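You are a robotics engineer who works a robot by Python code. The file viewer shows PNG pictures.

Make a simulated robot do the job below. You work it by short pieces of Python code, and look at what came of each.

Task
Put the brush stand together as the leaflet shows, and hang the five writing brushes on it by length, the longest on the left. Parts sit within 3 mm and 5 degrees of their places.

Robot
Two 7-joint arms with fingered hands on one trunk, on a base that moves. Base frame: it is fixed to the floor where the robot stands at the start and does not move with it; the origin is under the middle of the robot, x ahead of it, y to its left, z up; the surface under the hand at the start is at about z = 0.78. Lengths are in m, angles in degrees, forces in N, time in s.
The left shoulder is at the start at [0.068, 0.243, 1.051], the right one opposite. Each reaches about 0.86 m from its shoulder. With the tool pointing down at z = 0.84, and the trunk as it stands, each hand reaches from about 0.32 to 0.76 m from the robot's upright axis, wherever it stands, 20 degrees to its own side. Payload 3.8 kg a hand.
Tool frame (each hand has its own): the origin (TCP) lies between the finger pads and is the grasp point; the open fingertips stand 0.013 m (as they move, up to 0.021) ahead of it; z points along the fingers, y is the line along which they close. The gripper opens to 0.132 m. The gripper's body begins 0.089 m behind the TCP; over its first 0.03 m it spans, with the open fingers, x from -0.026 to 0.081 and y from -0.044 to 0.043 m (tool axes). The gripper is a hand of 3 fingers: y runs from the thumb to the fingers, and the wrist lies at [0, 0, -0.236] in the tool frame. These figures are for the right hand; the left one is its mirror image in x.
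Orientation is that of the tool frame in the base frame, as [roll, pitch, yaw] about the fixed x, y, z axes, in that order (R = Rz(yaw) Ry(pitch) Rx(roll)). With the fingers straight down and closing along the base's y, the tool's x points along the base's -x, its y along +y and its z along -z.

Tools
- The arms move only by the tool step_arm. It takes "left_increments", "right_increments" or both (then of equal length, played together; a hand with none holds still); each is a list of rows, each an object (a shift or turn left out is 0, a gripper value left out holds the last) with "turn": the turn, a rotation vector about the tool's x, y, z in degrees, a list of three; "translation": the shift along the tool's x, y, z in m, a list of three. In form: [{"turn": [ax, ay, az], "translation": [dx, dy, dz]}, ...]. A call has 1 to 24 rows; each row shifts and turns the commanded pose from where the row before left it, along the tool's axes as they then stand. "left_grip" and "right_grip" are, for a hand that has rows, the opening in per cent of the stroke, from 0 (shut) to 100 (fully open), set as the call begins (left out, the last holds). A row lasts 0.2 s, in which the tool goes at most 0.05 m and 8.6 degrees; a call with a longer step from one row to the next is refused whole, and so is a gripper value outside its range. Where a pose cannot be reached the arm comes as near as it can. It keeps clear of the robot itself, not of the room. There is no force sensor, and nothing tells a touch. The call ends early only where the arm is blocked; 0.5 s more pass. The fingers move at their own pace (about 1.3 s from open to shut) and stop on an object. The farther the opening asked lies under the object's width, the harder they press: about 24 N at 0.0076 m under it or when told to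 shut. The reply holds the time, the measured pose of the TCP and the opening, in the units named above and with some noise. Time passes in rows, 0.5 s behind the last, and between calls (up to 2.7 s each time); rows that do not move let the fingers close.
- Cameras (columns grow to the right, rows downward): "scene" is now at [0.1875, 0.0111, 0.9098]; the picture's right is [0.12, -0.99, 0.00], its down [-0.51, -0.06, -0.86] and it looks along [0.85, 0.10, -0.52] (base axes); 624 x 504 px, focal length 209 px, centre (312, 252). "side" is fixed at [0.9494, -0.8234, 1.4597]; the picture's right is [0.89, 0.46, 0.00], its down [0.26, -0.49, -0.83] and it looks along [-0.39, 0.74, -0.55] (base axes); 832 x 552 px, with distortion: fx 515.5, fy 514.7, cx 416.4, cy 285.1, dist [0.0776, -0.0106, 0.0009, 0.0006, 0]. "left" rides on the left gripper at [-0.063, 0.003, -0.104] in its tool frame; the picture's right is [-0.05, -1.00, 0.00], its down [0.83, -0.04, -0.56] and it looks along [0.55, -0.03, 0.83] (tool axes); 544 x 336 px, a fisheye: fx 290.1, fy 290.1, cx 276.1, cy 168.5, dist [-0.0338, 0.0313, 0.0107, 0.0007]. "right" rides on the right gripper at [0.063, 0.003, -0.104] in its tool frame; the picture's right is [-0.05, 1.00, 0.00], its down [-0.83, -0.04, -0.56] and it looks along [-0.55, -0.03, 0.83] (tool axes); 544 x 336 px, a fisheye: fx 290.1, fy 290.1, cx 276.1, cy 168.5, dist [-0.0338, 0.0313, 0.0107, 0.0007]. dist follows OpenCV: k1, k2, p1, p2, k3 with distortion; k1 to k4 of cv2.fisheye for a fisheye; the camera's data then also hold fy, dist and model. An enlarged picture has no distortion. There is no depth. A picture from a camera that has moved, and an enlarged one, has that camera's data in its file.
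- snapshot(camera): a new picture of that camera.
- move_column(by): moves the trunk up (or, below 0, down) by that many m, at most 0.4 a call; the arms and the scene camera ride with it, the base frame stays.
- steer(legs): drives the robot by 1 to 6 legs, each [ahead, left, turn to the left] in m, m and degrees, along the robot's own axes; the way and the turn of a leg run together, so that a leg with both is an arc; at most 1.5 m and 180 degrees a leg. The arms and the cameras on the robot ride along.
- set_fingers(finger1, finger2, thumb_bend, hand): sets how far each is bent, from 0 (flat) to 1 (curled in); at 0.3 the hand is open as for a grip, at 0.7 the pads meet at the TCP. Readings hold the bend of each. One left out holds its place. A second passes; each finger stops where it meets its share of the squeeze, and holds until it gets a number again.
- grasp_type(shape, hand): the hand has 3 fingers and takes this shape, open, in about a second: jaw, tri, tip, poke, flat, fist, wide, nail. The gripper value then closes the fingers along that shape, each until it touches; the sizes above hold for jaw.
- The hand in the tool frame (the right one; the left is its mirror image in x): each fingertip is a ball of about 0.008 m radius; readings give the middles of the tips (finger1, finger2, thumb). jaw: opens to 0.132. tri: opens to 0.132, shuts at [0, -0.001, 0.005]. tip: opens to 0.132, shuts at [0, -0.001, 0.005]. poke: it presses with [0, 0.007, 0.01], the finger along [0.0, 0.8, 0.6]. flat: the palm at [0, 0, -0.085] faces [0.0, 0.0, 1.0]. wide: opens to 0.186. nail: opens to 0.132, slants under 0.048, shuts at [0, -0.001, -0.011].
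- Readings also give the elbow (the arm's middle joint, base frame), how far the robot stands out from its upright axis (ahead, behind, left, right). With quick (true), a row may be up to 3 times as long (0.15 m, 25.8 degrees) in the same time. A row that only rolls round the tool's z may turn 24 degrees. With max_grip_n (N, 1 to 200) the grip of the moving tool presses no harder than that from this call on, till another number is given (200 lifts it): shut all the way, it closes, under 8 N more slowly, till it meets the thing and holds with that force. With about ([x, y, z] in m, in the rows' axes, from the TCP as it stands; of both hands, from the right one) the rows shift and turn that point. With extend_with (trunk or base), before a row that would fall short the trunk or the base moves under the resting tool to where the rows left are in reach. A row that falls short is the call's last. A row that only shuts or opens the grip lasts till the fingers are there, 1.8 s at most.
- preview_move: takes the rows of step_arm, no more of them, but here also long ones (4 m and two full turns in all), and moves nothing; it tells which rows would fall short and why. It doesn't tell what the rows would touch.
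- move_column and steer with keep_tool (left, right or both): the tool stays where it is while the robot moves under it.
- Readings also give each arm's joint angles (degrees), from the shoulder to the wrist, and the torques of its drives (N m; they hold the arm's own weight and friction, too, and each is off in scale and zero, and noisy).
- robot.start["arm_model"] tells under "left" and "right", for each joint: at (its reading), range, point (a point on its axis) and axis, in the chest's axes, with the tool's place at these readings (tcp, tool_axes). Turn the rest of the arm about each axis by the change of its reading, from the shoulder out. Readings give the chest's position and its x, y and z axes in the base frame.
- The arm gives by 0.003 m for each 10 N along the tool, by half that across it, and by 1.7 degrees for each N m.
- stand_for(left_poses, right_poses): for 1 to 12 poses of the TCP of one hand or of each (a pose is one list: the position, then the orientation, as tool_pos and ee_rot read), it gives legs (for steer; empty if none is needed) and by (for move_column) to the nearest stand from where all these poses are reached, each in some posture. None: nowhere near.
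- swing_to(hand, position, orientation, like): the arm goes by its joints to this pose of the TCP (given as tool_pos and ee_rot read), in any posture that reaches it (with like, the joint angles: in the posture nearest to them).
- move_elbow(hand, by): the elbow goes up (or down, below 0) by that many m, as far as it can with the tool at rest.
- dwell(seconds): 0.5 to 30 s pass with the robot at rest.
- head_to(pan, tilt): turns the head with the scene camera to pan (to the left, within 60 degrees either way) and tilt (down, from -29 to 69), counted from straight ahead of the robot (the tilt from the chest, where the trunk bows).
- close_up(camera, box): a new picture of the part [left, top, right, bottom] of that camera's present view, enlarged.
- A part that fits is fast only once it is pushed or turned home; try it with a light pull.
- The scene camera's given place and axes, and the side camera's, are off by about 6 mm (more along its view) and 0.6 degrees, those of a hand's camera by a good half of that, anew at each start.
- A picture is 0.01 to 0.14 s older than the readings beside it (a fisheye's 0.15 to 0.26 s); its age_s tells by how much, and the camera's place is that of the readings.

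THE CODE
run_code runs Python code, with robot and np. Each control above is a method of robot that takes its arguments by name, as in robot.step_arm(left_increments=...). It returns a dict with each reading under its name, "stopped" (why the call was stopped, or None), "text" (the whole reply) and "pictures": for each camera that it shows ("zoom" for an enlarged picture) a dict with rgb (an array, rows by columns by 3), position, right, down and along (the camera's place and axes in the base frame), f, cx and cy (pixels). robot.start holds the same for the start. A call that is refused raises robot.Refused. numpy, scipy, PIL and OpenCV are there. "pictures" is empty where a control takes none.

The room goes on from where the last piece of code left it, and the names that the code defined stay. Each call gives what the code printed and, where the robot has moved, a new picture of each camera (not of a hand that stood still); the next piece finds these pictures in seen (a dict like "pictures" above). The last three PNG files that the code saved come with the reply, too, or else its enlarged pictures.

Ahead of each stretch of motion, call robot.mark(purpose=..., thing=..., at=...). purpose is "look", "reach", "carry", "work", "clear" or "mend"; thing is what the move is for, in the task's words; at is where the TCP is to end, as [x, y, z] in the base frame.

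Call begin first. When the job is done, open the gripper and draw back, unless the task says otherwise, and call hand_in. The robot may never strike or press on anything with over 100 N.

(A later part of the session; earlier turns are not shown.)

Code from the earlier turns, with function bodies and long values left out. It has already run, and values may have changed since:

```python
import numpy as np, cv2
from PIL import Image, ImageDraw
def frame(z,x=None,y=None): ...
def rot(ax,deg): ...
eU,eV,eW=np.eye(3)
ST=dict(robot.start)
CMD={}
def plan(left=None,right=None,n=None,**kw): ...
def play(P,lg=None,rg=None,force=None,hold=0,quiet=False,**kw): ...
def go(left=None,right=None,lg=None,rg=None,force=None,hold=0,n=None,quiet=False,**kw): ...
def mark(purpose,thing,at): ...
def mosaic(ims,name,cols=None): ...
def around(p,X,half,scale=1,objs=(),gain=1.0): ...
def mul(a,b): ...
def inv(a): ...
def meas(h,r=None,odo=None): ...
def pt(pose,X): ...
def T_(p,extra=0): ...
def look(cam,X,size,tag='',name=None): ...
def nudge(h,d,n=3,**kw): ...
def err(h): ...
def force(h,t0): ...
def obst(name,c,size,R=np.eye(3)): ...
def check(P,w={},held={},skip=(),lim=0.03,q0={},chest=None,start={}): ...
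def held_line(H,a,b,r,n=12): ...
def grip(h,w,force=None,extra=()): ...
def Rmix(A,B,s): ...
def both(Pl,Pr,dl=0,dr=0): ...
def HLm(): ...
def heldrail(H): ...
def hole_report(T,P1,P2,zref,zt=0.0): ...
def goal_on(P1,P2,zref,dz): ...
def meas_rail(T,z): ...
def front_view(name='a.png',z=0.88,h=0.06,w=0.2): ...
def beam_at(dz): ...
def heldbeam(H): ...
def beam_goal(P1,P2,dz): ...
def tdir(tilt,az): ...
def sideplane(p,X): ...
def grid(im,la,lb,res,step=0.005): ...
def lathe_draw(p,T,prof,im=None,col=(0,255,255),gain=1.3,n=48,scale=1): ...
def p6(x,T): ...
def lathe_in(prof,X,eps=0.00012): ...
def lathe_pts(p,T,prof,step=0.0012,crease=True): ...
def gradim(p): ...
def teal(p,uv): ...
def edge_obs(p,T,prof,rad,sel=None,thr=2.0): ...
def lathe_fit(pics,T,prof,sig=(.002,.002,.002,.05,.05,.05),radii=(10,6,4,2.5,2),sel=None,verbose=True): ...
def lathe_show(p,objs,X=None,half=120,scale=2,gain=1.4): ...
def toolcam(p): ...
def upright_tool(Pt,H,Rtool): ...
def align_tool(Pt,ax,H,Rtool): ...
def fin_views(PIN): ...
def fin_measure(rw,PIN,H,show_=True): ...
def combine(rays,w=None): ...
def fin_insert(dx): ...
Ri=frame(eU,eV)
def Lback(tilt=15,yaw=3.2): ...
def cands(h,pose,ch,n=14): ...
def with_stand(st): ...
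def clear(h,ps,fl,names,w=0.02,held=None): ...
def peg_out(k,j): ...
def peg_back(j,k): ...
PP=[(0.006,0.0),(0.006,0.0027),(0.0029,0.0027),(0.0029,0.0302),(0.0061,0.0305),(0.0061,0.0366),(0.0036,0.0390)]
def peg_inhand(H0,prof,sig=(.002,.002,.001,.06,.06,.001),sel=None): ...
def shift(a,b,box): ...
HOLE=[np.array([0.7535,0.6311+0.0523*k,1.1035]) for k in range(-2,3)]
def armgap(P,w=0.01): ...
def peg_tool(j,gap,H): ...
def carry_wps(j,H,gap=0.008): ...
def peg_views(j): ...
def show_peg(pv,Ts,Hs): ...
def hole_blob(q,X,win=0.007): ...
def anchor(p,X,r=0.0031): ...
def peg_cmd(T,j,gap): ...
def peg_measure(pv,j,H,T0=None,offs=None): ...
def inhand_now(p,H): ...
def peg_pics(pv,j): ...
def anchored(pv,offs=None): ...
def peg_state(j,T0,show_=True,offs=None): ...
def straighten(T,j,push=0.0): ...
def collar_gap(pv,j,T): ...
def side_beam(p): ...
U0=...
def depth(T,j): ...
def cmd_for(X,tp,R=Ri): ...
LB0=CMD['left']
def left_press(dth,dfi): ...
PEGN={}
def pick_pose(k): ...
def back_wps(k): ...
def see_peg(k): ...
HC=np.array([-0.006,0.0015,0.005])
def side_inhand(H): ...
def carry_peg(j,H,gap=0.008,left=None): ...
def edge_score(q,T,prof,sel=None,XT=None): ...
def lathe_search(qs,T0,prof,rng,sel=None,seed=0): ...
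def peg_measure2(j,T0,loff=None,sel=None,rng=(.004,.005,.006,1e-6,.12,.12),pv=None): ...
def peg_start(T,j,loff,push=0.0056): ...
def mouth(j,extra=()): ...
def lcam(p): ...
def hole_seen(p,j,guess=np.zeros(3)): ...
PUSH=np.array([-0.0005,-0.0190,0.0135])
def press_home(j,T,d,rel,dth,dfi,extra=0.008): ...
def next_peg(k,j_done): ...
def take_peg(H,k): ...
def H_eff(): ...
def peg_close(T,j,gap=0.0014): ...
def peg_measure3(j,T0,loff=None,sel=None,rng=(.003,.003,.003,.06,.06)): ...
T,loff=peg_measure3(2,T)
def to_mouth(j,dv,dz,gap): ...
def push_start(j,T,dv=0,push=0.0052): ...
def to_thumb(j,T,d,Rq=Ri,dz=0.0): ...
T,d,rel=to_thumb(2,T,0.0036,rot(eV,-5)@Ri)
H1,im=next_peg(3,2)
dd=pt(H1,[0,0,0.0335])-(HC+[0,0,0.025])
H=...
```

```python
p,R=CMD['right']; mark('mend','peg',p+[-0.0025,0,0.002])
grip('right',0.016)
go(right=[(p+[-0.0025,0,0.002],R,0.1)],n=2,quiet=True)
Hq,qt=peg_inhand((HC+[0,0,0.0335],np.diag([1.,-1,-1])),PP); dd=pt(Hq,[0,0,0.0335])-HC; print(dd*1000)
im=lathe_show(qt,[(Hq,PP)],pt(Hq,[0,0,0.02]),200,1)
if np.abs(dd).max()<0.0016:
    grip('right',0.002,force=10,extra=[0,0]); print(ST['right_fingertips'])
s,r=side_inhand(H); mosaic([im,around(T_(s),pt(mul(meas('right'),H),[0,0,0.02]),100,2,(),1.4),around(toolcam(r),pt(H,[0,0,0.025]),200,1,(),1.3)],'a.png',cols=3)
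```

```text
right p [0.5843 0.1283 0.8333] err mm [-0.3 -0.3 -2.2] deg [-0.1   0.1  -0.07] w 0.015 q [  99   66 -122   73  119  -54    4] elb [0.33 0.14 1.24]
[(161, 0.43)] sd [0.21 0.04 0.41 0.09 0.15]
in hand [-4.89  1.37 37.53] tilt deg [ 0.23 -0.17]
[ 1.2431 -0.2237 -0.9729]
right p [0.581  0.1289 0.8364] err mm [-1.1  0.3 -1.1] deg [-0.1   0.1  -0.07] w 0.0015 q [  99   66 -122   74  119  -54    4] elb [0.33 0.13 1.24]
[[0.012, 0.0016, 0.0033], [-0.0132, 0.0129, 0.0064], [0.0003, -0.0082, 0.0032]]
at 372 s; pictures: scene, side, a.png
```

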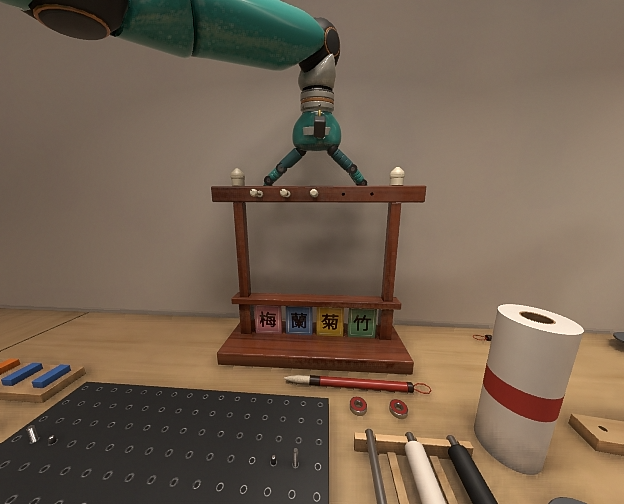

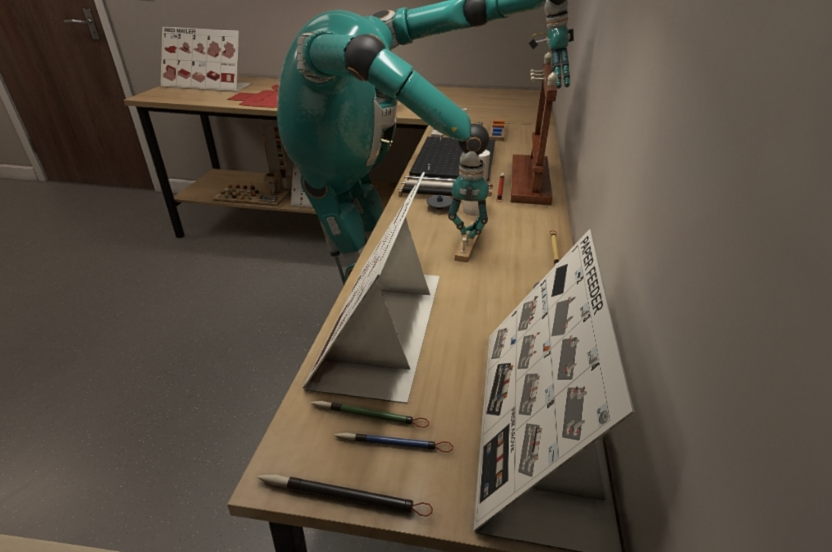

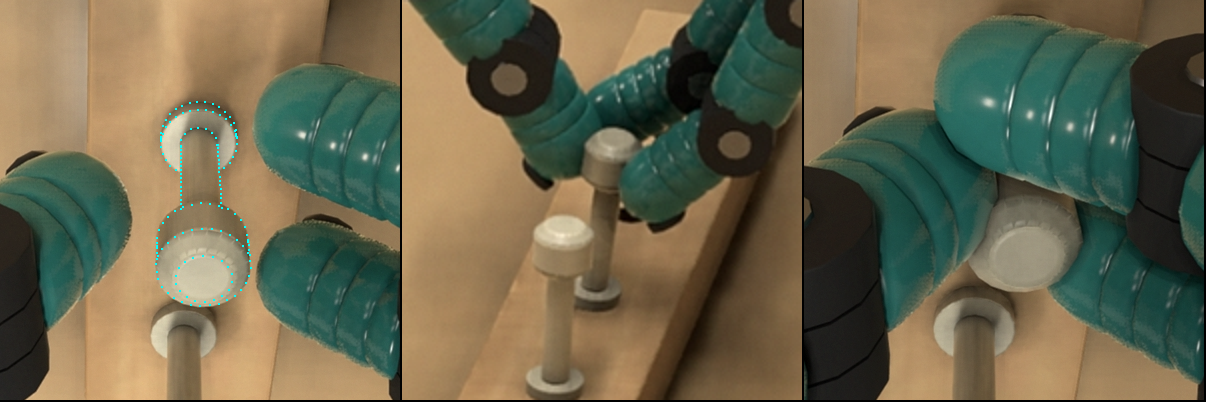

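```python
H=(np.array([-0.006,-0.004,0.0370]),rot(np.array([1.,0,0]),5.0)@np.diag([1.,-1,-1])); P=carry_peg(1,H,0.007)
mark('carry','peg',peg_tool(1,-0.004,H)[0])
play(P,hold=2)
T,loff=peg_measure2(1,mul(CMD['right'],H),rng=(.004,.006,.007,1e-6,.14,.14)); print(ST['right_fingertips'])
T,loff=peg_measure3(1,T,rng=(.001,.001,.001,.04,.06))
```

```text
right 20 rows; ik err 0.0 q end [ 108.   28. -104.  112.   -3.  -96.  121.] J5 -5.0 119.0 J6 -98.0 -46.0 J7 4.0 122.0 {'table': (9, 0), 'beam': (5, 19), 'pegs': (-20, 0), 'peg2': (22, 19)}
  arms apart 44 19
43
right p [0.6961 0.5844 1.1043] err mm [-0.3 -0.4  0. ] deg [-0.1   0.3  -0.27] w 0.0012 q [ 110   27 -106  111   -1  -96  123] elb [0.45 0.33 1.25]
left hole seen off by [ 1.54 -1.47  1.42]
[np.float64(23.2), np.float64(23.3), np.float64(23.2)]
[(91, 0.39), (129, 0.48)] sd [0.02 0.04 0.07 2.85 0.25]
tip-hole mm [-7.05  3.6   3.51] axis deg v,z [ 2.07 -0.52]
[[0.012, 0.0016, 0.0033], [-0.0132, 0.0129, 0.0064], [0.0002, -0.0085, 0.0044]]
left hole seen off by [ 1.54 -1.46  1.42]
[(118, 0.3)] sd [0.1  0.   0.08 0.   0.39]
[(92, 0.43)] sd [0.02 0.03 0.   0.   0.  ]
tip-hole mm [-6.29  3.66  3.67] axis deg v,z [2.26 0.11] left says u -0.77
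at 376 s; pictures: scene, right, side, a.png
```

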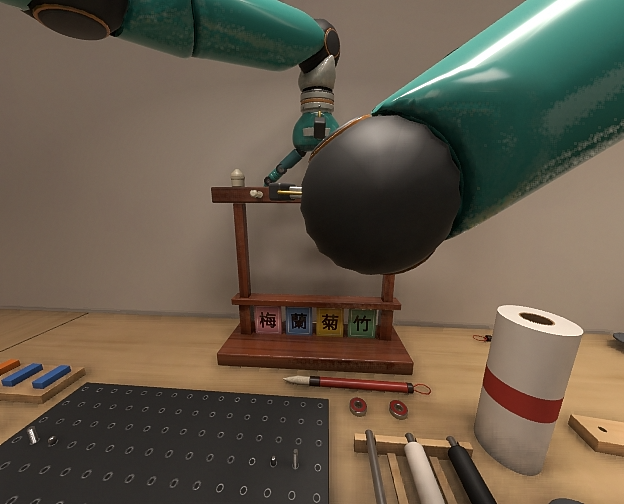

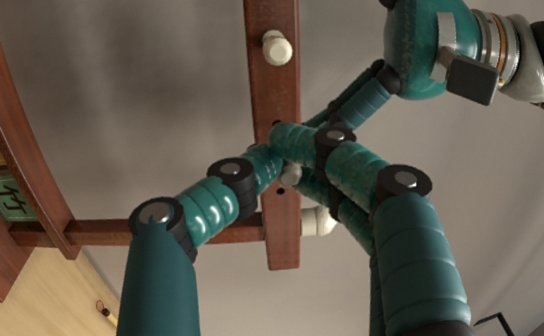

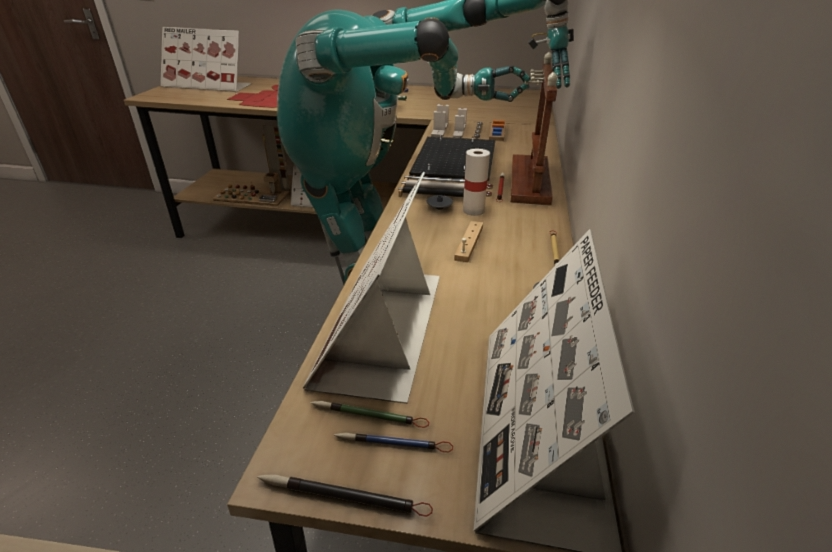

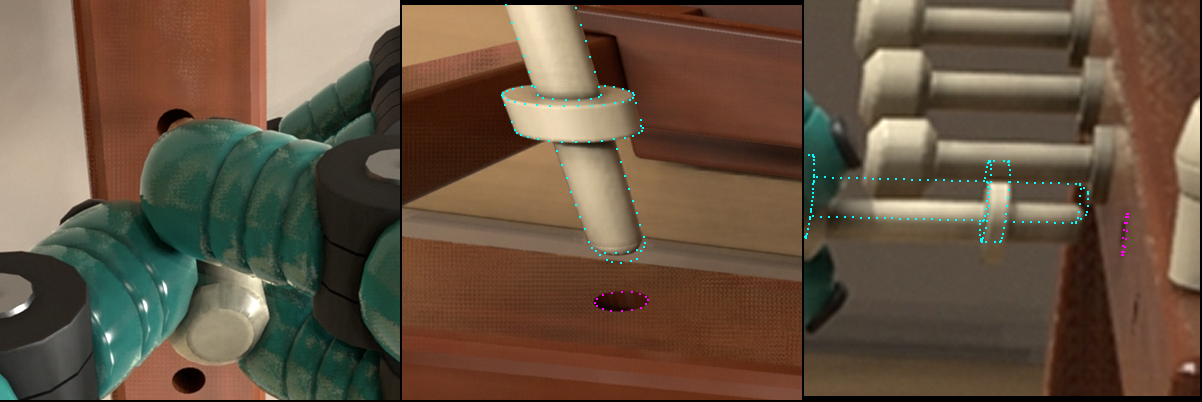

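```python
T,loff=peg_measure3(1,(T[0]+[-0.0003,-0.002,-0.0031],T[1]),rng=(.001,.002,.0008,.03,.06))
```

```text
left hole seen off by [ 1.54 -1.46  1.42]
[(121, 0.28)] sd [0.1  0.   0.09 0.   0.4 ]
[(90, 0.73)] sd [0.02 0.03 0.   0.   0.  ]
tip-hole mm [-6.08  2.18  0.92] axis deg v,z [2.07 0.85] left says u -0.32
at 376 s; pictures: a.png
```

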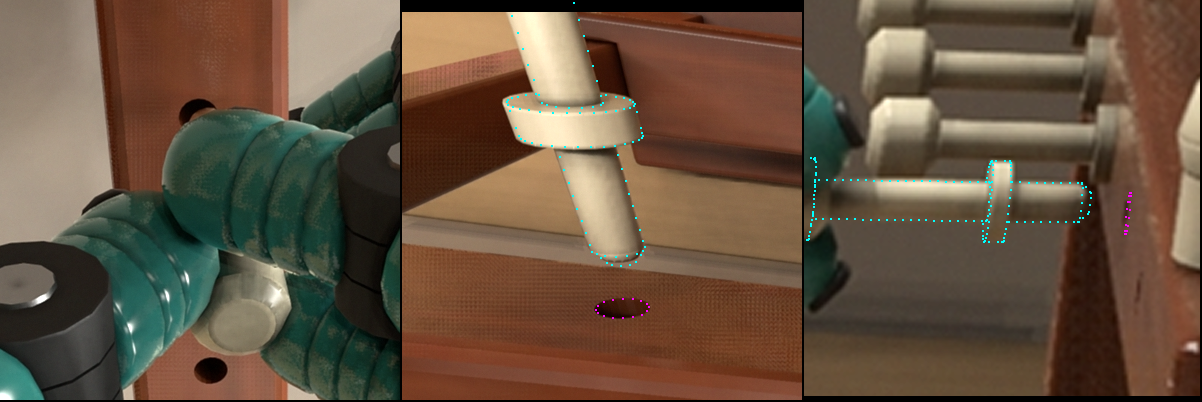

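```python
def peg_close(T,j,gap=0.0018,k=0.5):
    H=mul(inv(CMD['right']),T); p,R=CMD['right']; ax=T[1][:,2]*(1-k)-eU*k; ax/=np.linalg.norm(ax)
    c_=align_tool(HOLE[j]-eU*gap+ax*0.0129,ax,H,R); a=c_[0]-eU*0.0028
    play({'right':[((p+a)/2,Rmix(R,c_[1],0.5)),(a,c_[1]),(c_[0]-eU*0.0014,c_[1]),c_]},quiet=True); print(err('right'))
    return peg_measure3(j,mul(c_,H),None,rng=(.0014,.003,.0014,.03,.05))
T,loff=peg_close(T,1)
```

```text
[-0.7144  0.4621 -1.0241]
left hole seen off by [ 1.58 -1.41  1.41]
[(120, 0.37)] sd [0.1  0.   0.09 0.   0.42]
[(97, 0.89)] sd [0.03 0.03 0.   0.   0.  ]
tip-hole mm [-2.2  -0.17 -0.34] axis deg v,z [1.97 0.63] left says u -1.07
at 377 s; pictures: scene, right, side, a.png
```

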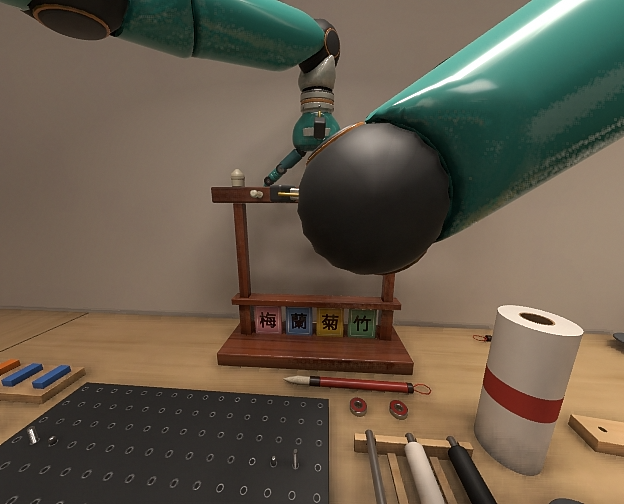

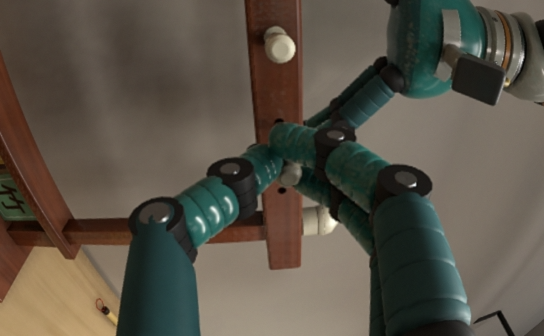

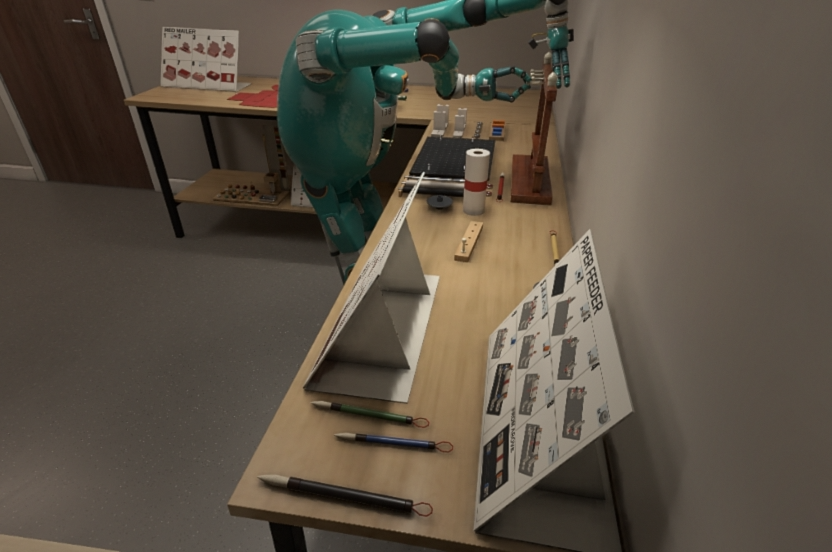

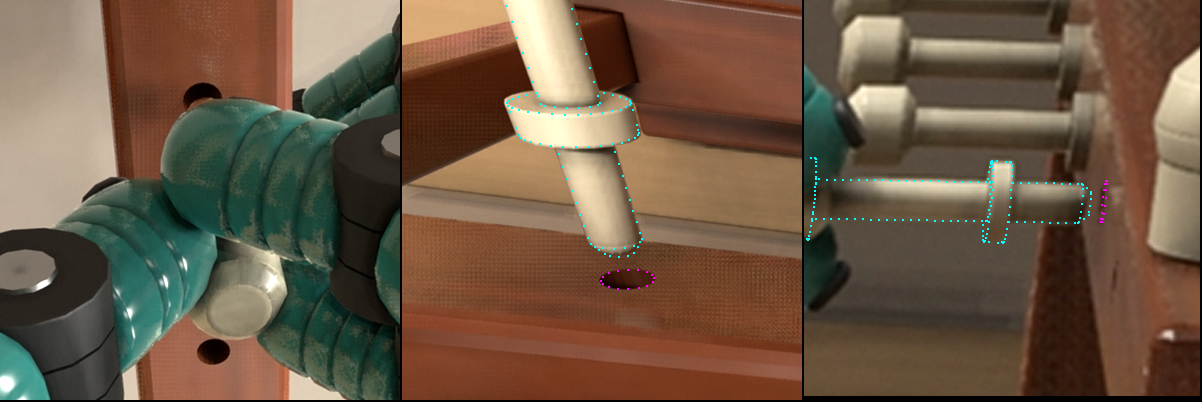

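```python
t0=to_mouth(1,0.0,0.0003,0.0028)
```

```text
[1.4 0.  0.2] [-0.9857 -0.7149 -1.4241] [0.0008 0.0004]
at 379 s; pictures: scene, right, side, a.png
```

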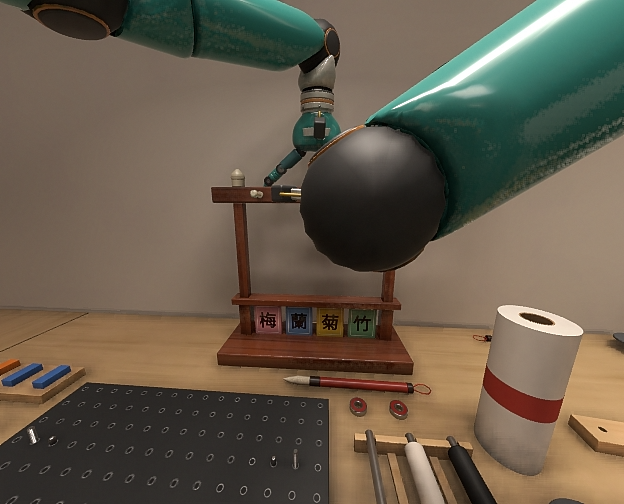

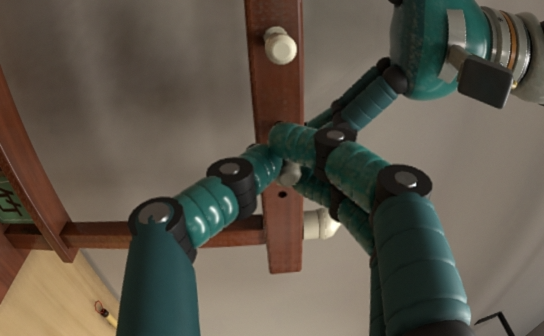

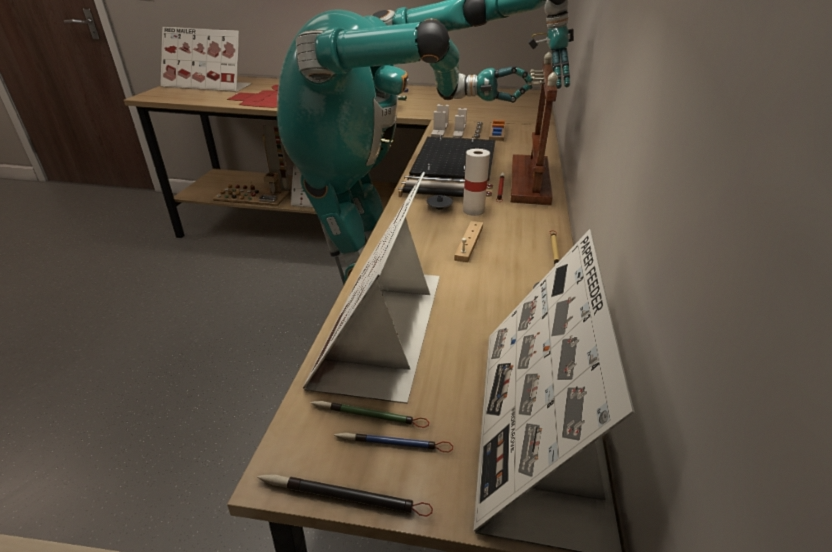

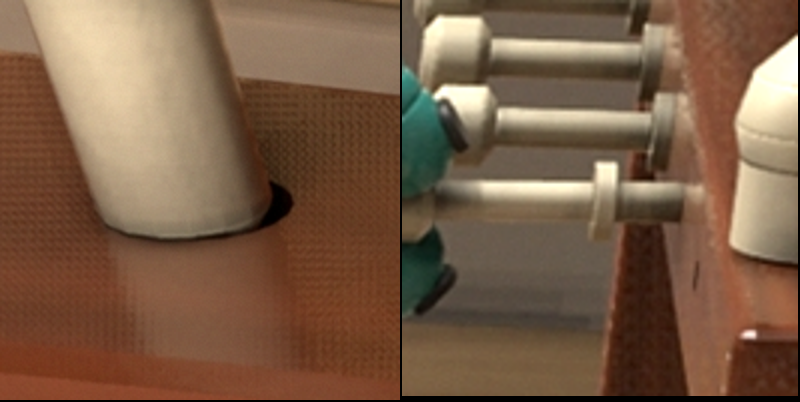

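```python
def push_start(j,T,dv=0,push=0.0052):
    mark('work','peg',CMD['right'][0]+eU*push)
    nudge('right',[push,dv,0],3,quiet=True); print(force('right',t0),err('right')); b=np.interp(HOLE[j][1],[0.481,0.7805],side_beam(None)-U0)
    T,_=peg_measure3(j,(HOLE[j]-eU*(0.0129-0.003-b),T[1]),loff,sel=lambda X:X[:,2]>-0.007,rng=(.0016,.003,.0014,.1,.1)); return T,depth(T,j)
T,d=push_start(1,T,0.0005)
```

```text
[ 3.  -0.1 -0.1] [-0.7288  1.0014 -1.4241]
[(95, 0.42)] sd [0.1  0.   0.15 0.   0.58]
[(79, 0.6)] sd [0.03 0.04 0.   0.   0.  ]
tip-hole mm [6.43 0.42 2.16] axis deg v,z [1.92 4.38] left says u -1.66
beam back mm [3.2 0.9] depth mm 4.0
at 379 s; pictures: scene, right, side, a.png
```

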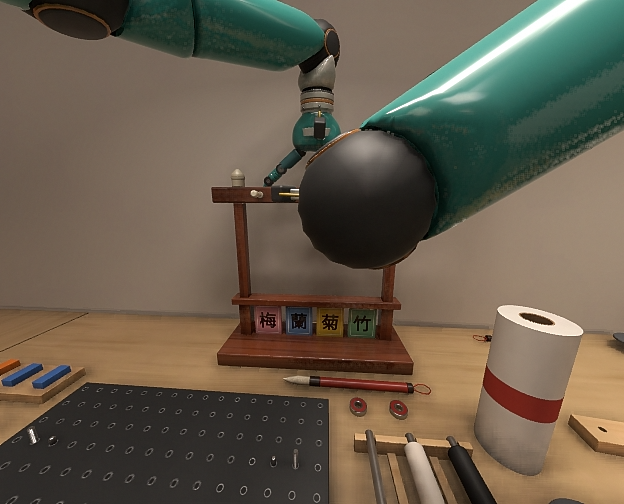

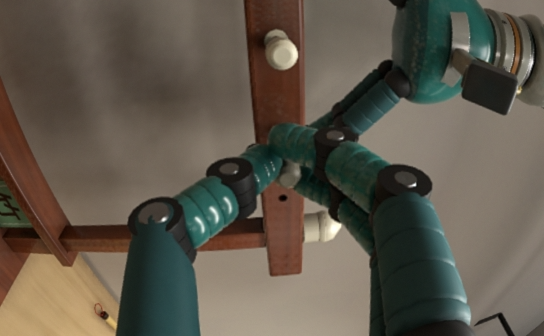

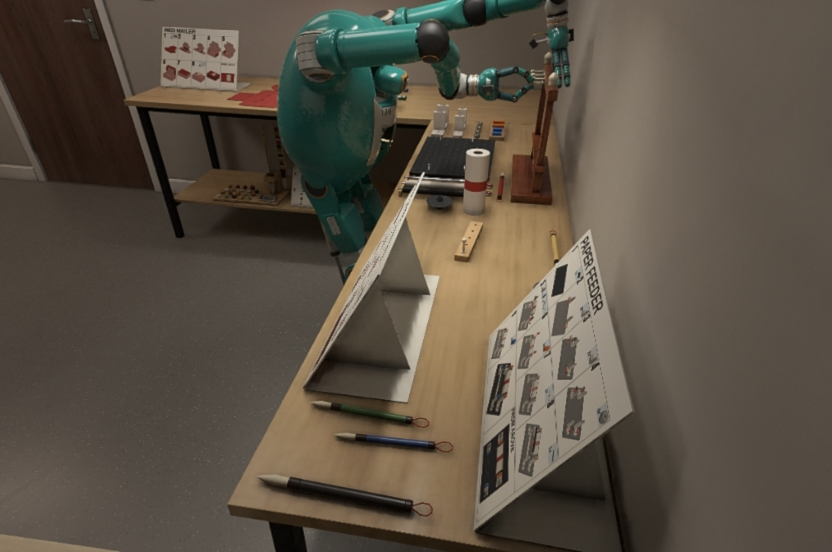

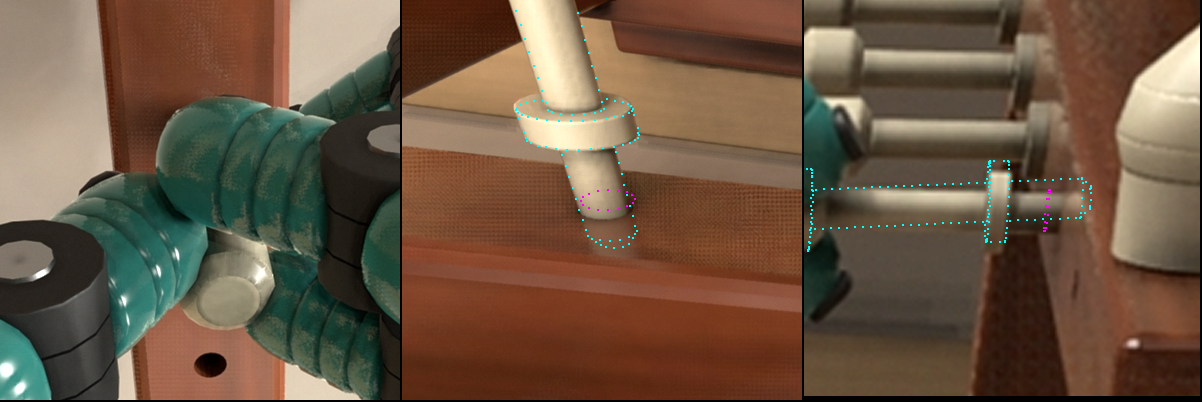

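```python
Tn=(HOLE[1]-eU*(0.0129-0.0037),rot(eW,1.0)@frame(-eU,eW))
T,d,rel=to_thumb(1,Tn,0.0037,rot(eV,-3)@Ri)
```

```text
[(99, 0.17)] sd [0.09 0.   0.11 0.   0.51]
[(81, 0.68)] sd [0.03 0.04 0.   0.   0.  ]
tip-hole mm [ 4.39 -1.79  0.1 ] axis deg v,z [-0.32  1.6 ] left says u -0.66
beam back mm [0.4 0.1] depth mm 4.1
head end in tool [ -0.8 -21.2  17.4]
at 382 s; pictures: scene, right, side, a.png
```

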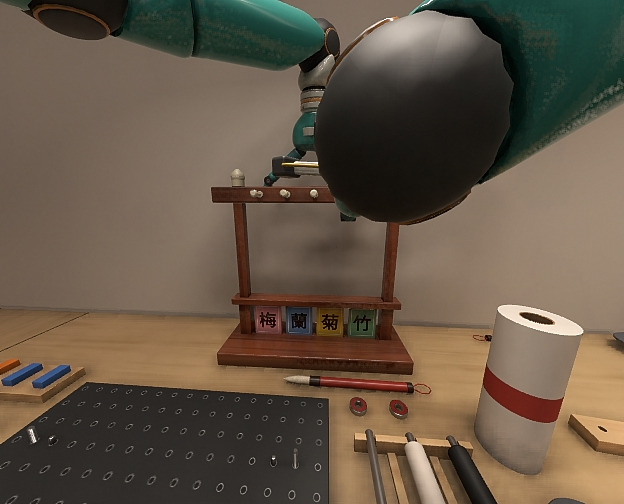

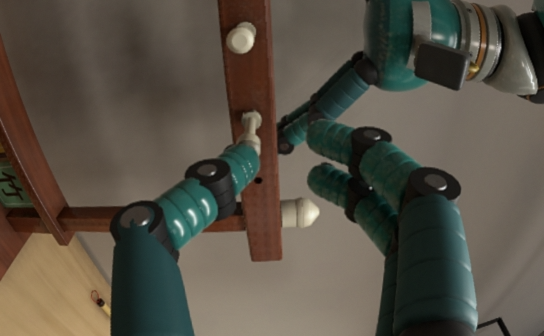

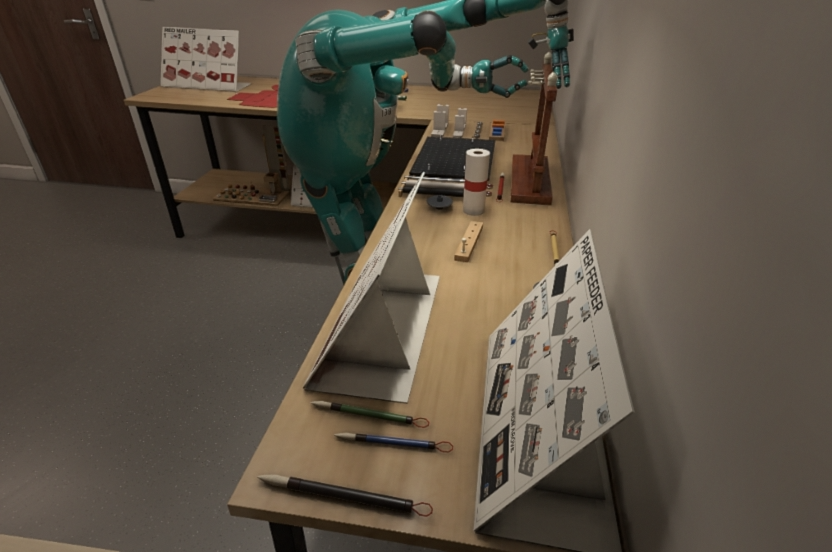

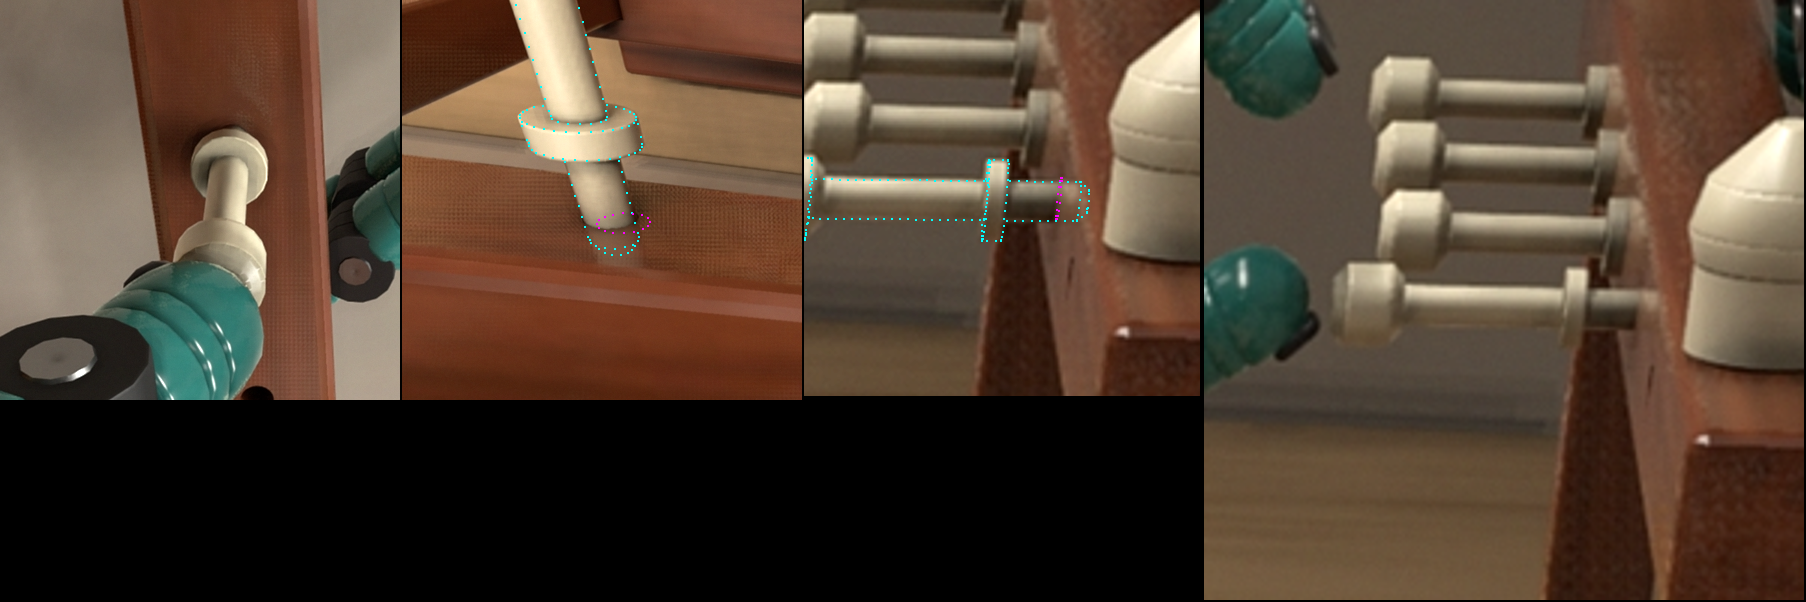

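```python
T=(T[0]+[0,0.0018,0],T[1]); rel=np.array([0.0,-0.0200,0.0174])
press_home(1,T,d,rel,0.003,0.0068,0.007)
```

```text
[19.2  0.1  2.4] [-15.6   0.   -0.8] [ 0.0035 -0.0018]
at 384 s; pictures: scene, right, side, a.png
```

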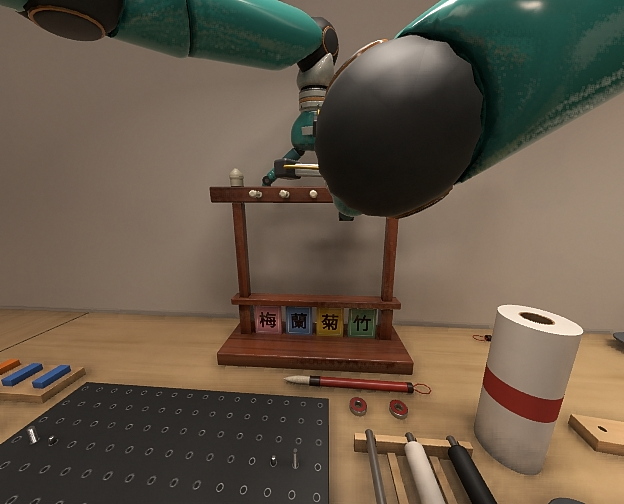

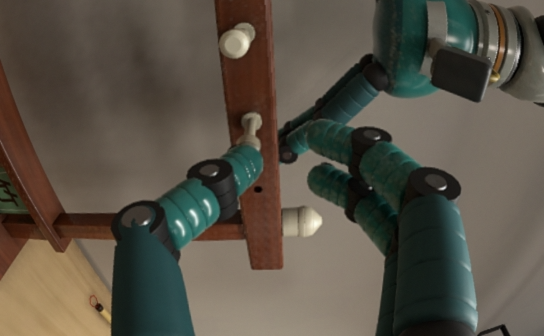

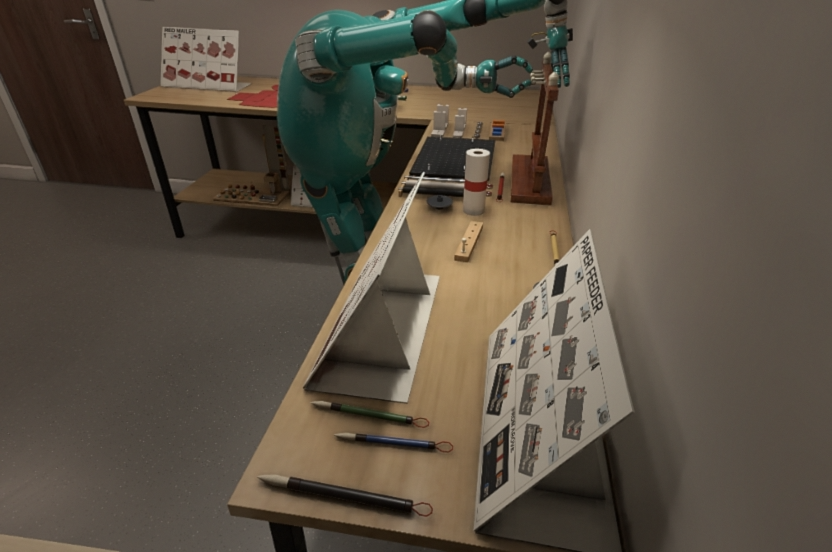

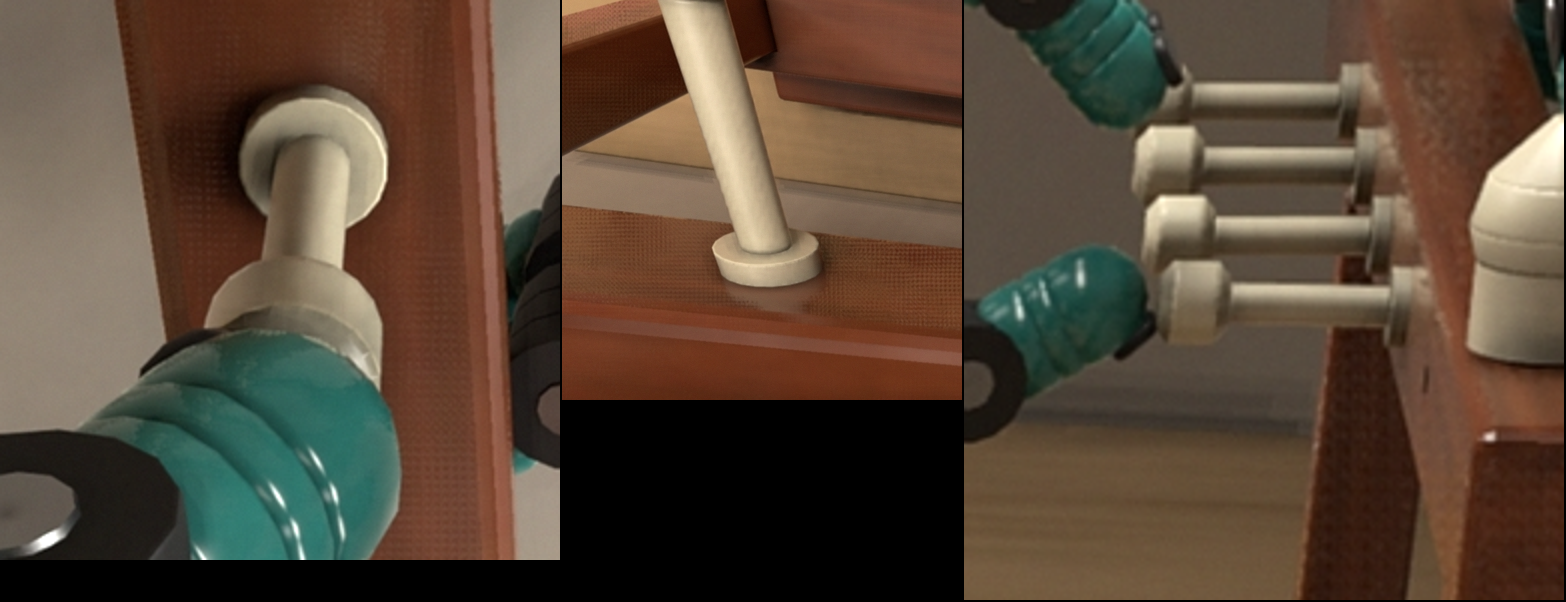

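```python
q=T_(look('side',[0.578,0.085,0.82],0.1))
B,sc_=lathe_search([q],PEGN[4],PP,(0.012,0.006,1e-6,1e-6,1e-6,1e-6)); B=lathe_fit([q],B,PP,sig=(.002,.002,1e-4,.001,.001,.001),radii=(3,2)); print(B[0],PEGN[4][0]); PEGN[4]=B
im0=lathe_show(q,[(B,PP)],[0.585,0.12,0.81],200,1)
obst('peg1',HOLE[1]-eU*0.02,[0.04,0.012,0.012])
Lold=LB0; LB0=(Lold[0]+[0,-0.013,0],Lold[1])
Pl=plan(left=[Lold],n=3)['left']+[(Lold[0]+eU*0.003,Lold[1])]*2+[(Lold[0]+[0.003,-0.0065,0],Lold[1]),(LB0[0]+eU*0.003,Lold[1]),(LB0[0]+eU*0.0015,Lold[1]),(LB0[0]+eU*0.0003,Lold[1])]
Pr=plan(right=back_wps(4))['right']; P=both(Pl,Pr); check({'right':Pr},{'right':0.024}); print(min(armgap(Pr,0.024)))
mark('reach','peg',pick_pose(4)); play(P,rg=0.022,hold=2,quiet=True)
H1,im=see_peg(4); print(side_beam(None)-U0, (pt(H1,[0,0,0.0335])-(HC+[0,0,0.025]))*1000); mosaic([im0,im],'a.png')
```

```text
[(171, 0.22)] sd [0.06 0.23 0.1  0.06 0.06]
[0.5755 0.0833 0.7954] [0.5818 0.0813 0.7954]
right 22 rows; ik err 0.0 q end [  97.   70. -116.   70.  118.  -59.   -2.] J5 1.0 118.0 J6 -97.0 -46.0 J7 -2.0 122.0 {'pegs': (8, 21), 'peg1': (-7, 0)}
  arms apart 20 0
19
[(158, 0.46)] sd [0.21 0.03 0.46 0.09 0.14]
peg (cmd frame) [0.5777 0.0848 0.7979] [0.0031 0.0029] err [-0.517  -0.9089 -1.2   ]
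[-0.0007 -0.0006] [-0.6307 -1.2105 -1.6448]
at 389 s; pictures: scene, right, left, side, a.png
```

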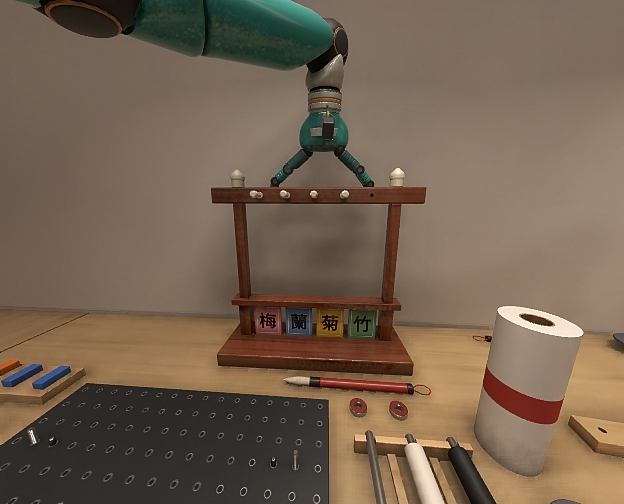

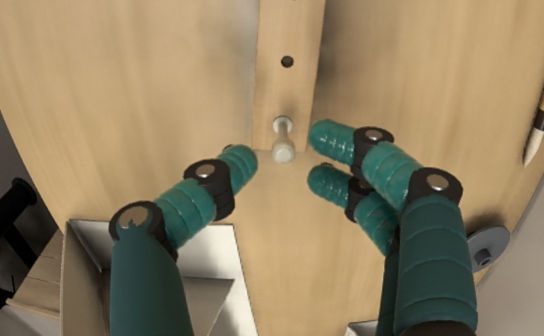

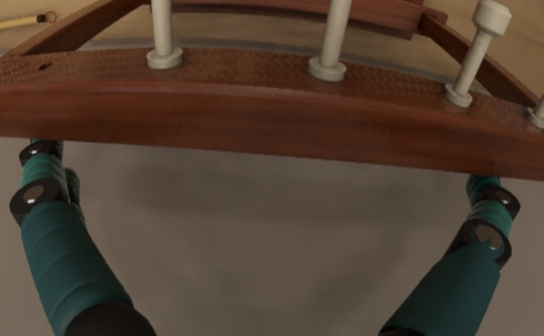

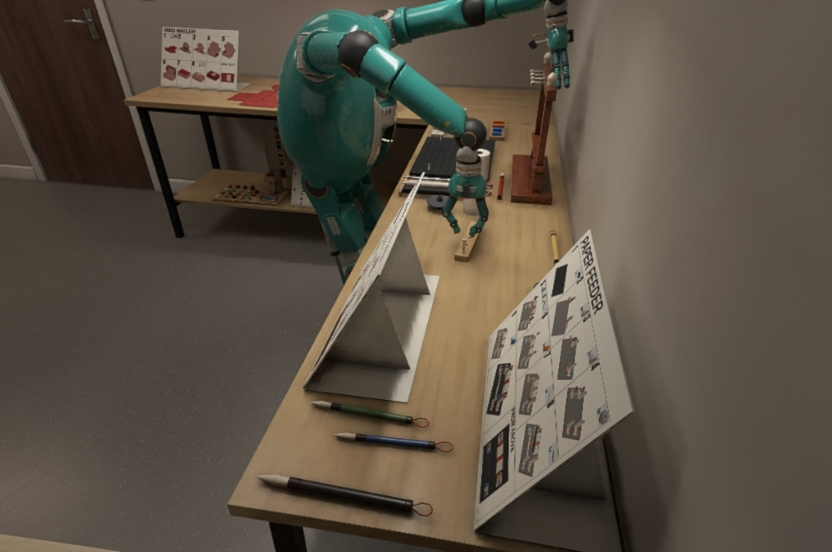

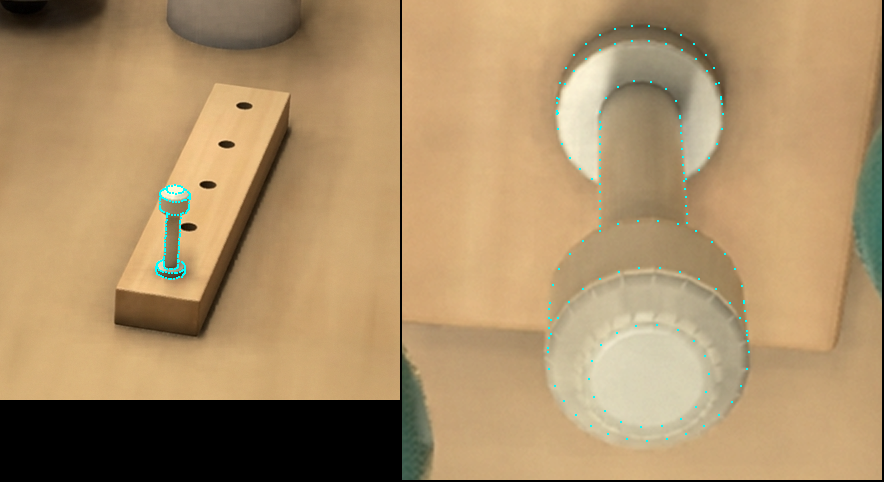

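```python
HC=np.array([-0.0062,0.0020,0.0054])
def take_peg(H,k):
    p,R=CMD['right']; g=p+R@(pt(H,[0,0,0.0335])-HC); print('grip at',g)
    go(right=[(g+[0,0,0.012],R,0.3),(g,R,0.2)],rg=0.02,quiet=True)
    grip('right',0.002,force=10,extra=[0,0]); print(ST['right_fingertips'])
    H=(np.array([-0.006,0.0,0.0375]),rot(np.array([1.,0,0]),2.5)@np.diag([1.,-1,-1]))
    s,r=side_inhand(H); mosaic([around(T_(s),pt(mul(meas('right'),H),[0,0,0.02]),100,2,(),1.4),around(toolcam(r),pt(H,[0,0,0.025]),200,1,(),1.3)],'a.png'); return H
H=take_peg(H1,4)
```

```text
grip at [0.5758 0.0911 0.8368]
right p [0.5732 0.0901 0.8367] err mm [-2.6 -1.  -0.1] deg [-0.1  -0.2  -0.17] w 0.002 q [  96   68 -122   68  122  -54   -3] elb [0.32 0.13 1.23]
[[0.0127, 0.0015, 0.0021], [-0.0117, 0.0134, 0.0054], [-0.0004, -0.0086, 0.0033]]
at 391 s; pictures: scene, right, side, a.png
```

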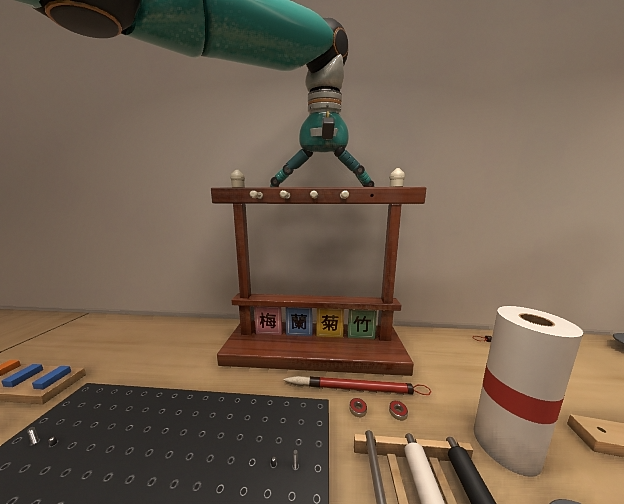

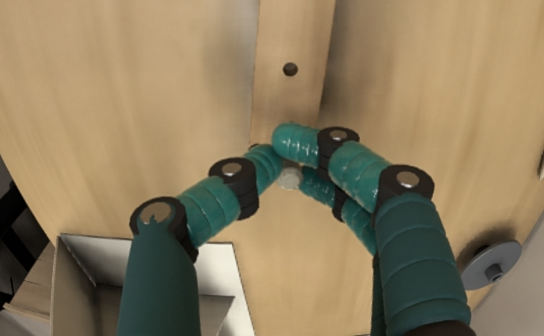

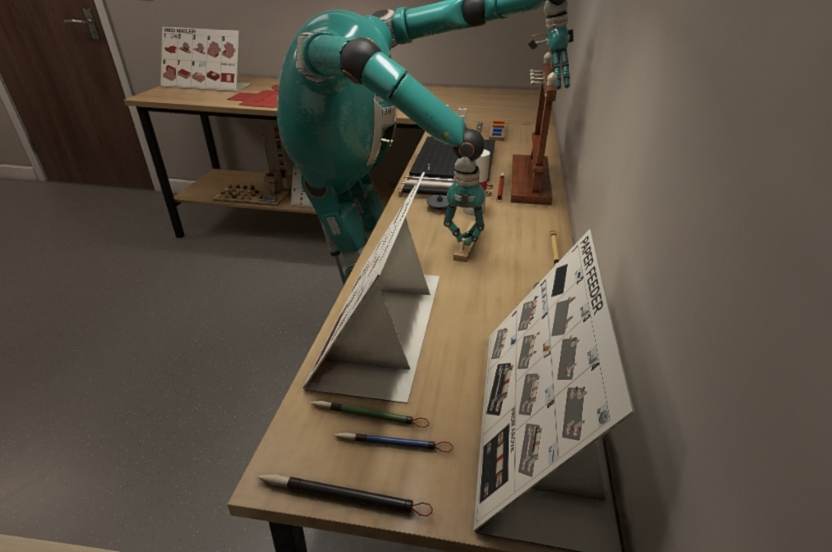

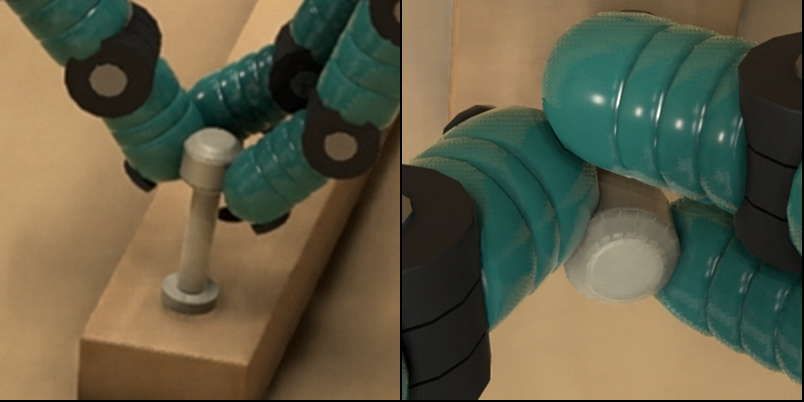

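```python
H=(np.array([-0.0045,-0.0035,0.0375]),rot(np.array([1.,0,0]),6.0)@np.diag([1.,-1,-1]))
p,R=CMD['right']; wps=[(p+[0.002,0,0.018],R,0.2)]+carry_wps(0,H,0.007)
Pr=plan(right=wps)['right']; P={'right':Pr}; check(P,{'right':0.005},held={'right':held_line(H,[0,0,-0.011],[0,0,0.03],0.004,6)}); print(min(armgap(Pr)))
mark('carry','peg',peg_tool(0,-0.004,H)[0])
play(P,hold=2)
T,loff=peg_measure2(0,mul(CMD['right'],H),rng=(.004,.006,.006,1e-6,.12,.12)); print(ST['right_fingertips'])
T,loff=peg_measure3(0,T,rng=(.001,.001,.001,.04,.06))
```

```text
right 21 rows; ik err 0.0 q end [ 103.   37. -104.  116.  -11.  -93.  119.] J5 -12.0 122.0 J6 -94.0 -45.0 J7 -4.0 120.0 {'table': (8, 0), 'post1': (28, 18), 'beam': (5, 20), 'fin1': (29, 18), 'pegs': (-15, 0), 'peg1': (24, 20)}
  arms apart 28 20
62
right p [0.6957 0.5302 1.1032] err mm [-0.2 -0.8  0.1] deg [-0.    0.   -0.07] w 0.002 q [ 105   36 -106  117   -9  -94  121] elb [0.43 0.28 1.23]
left hole seen off by [-0.24 -1.45  1.3 ]
[np.float64(23.3), np.float64(23.3), np.float64(23.3)]
[(99, 0.44), (141, 0.42)] sd [0.03 0.08 0.08 2.83 0.34]
tip-hole mm [-6.41 -1.84  5.55] axis deg v,z [-4.55  2.98]
[[0.0115, 0.0051, 0.004], [-0.0122, 0.0109, 0.0051], [-0.0005, -0.0108, 0.0043]]
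left hole seen off by [-0.24 -1.45  1.3 ]
[(118, 0.31)] sd [0.09 0.   0.09 0.   0.41]
[(100, 0.52)] sd [0.03 0.03 0.   0.   0.  ]
tip-hole mm [-6.34 -2.05  5.34] axis deg v,z [-5.46  2.05] left says u -0.14
at 396 s; pictures: scene, right, side, a.png
```

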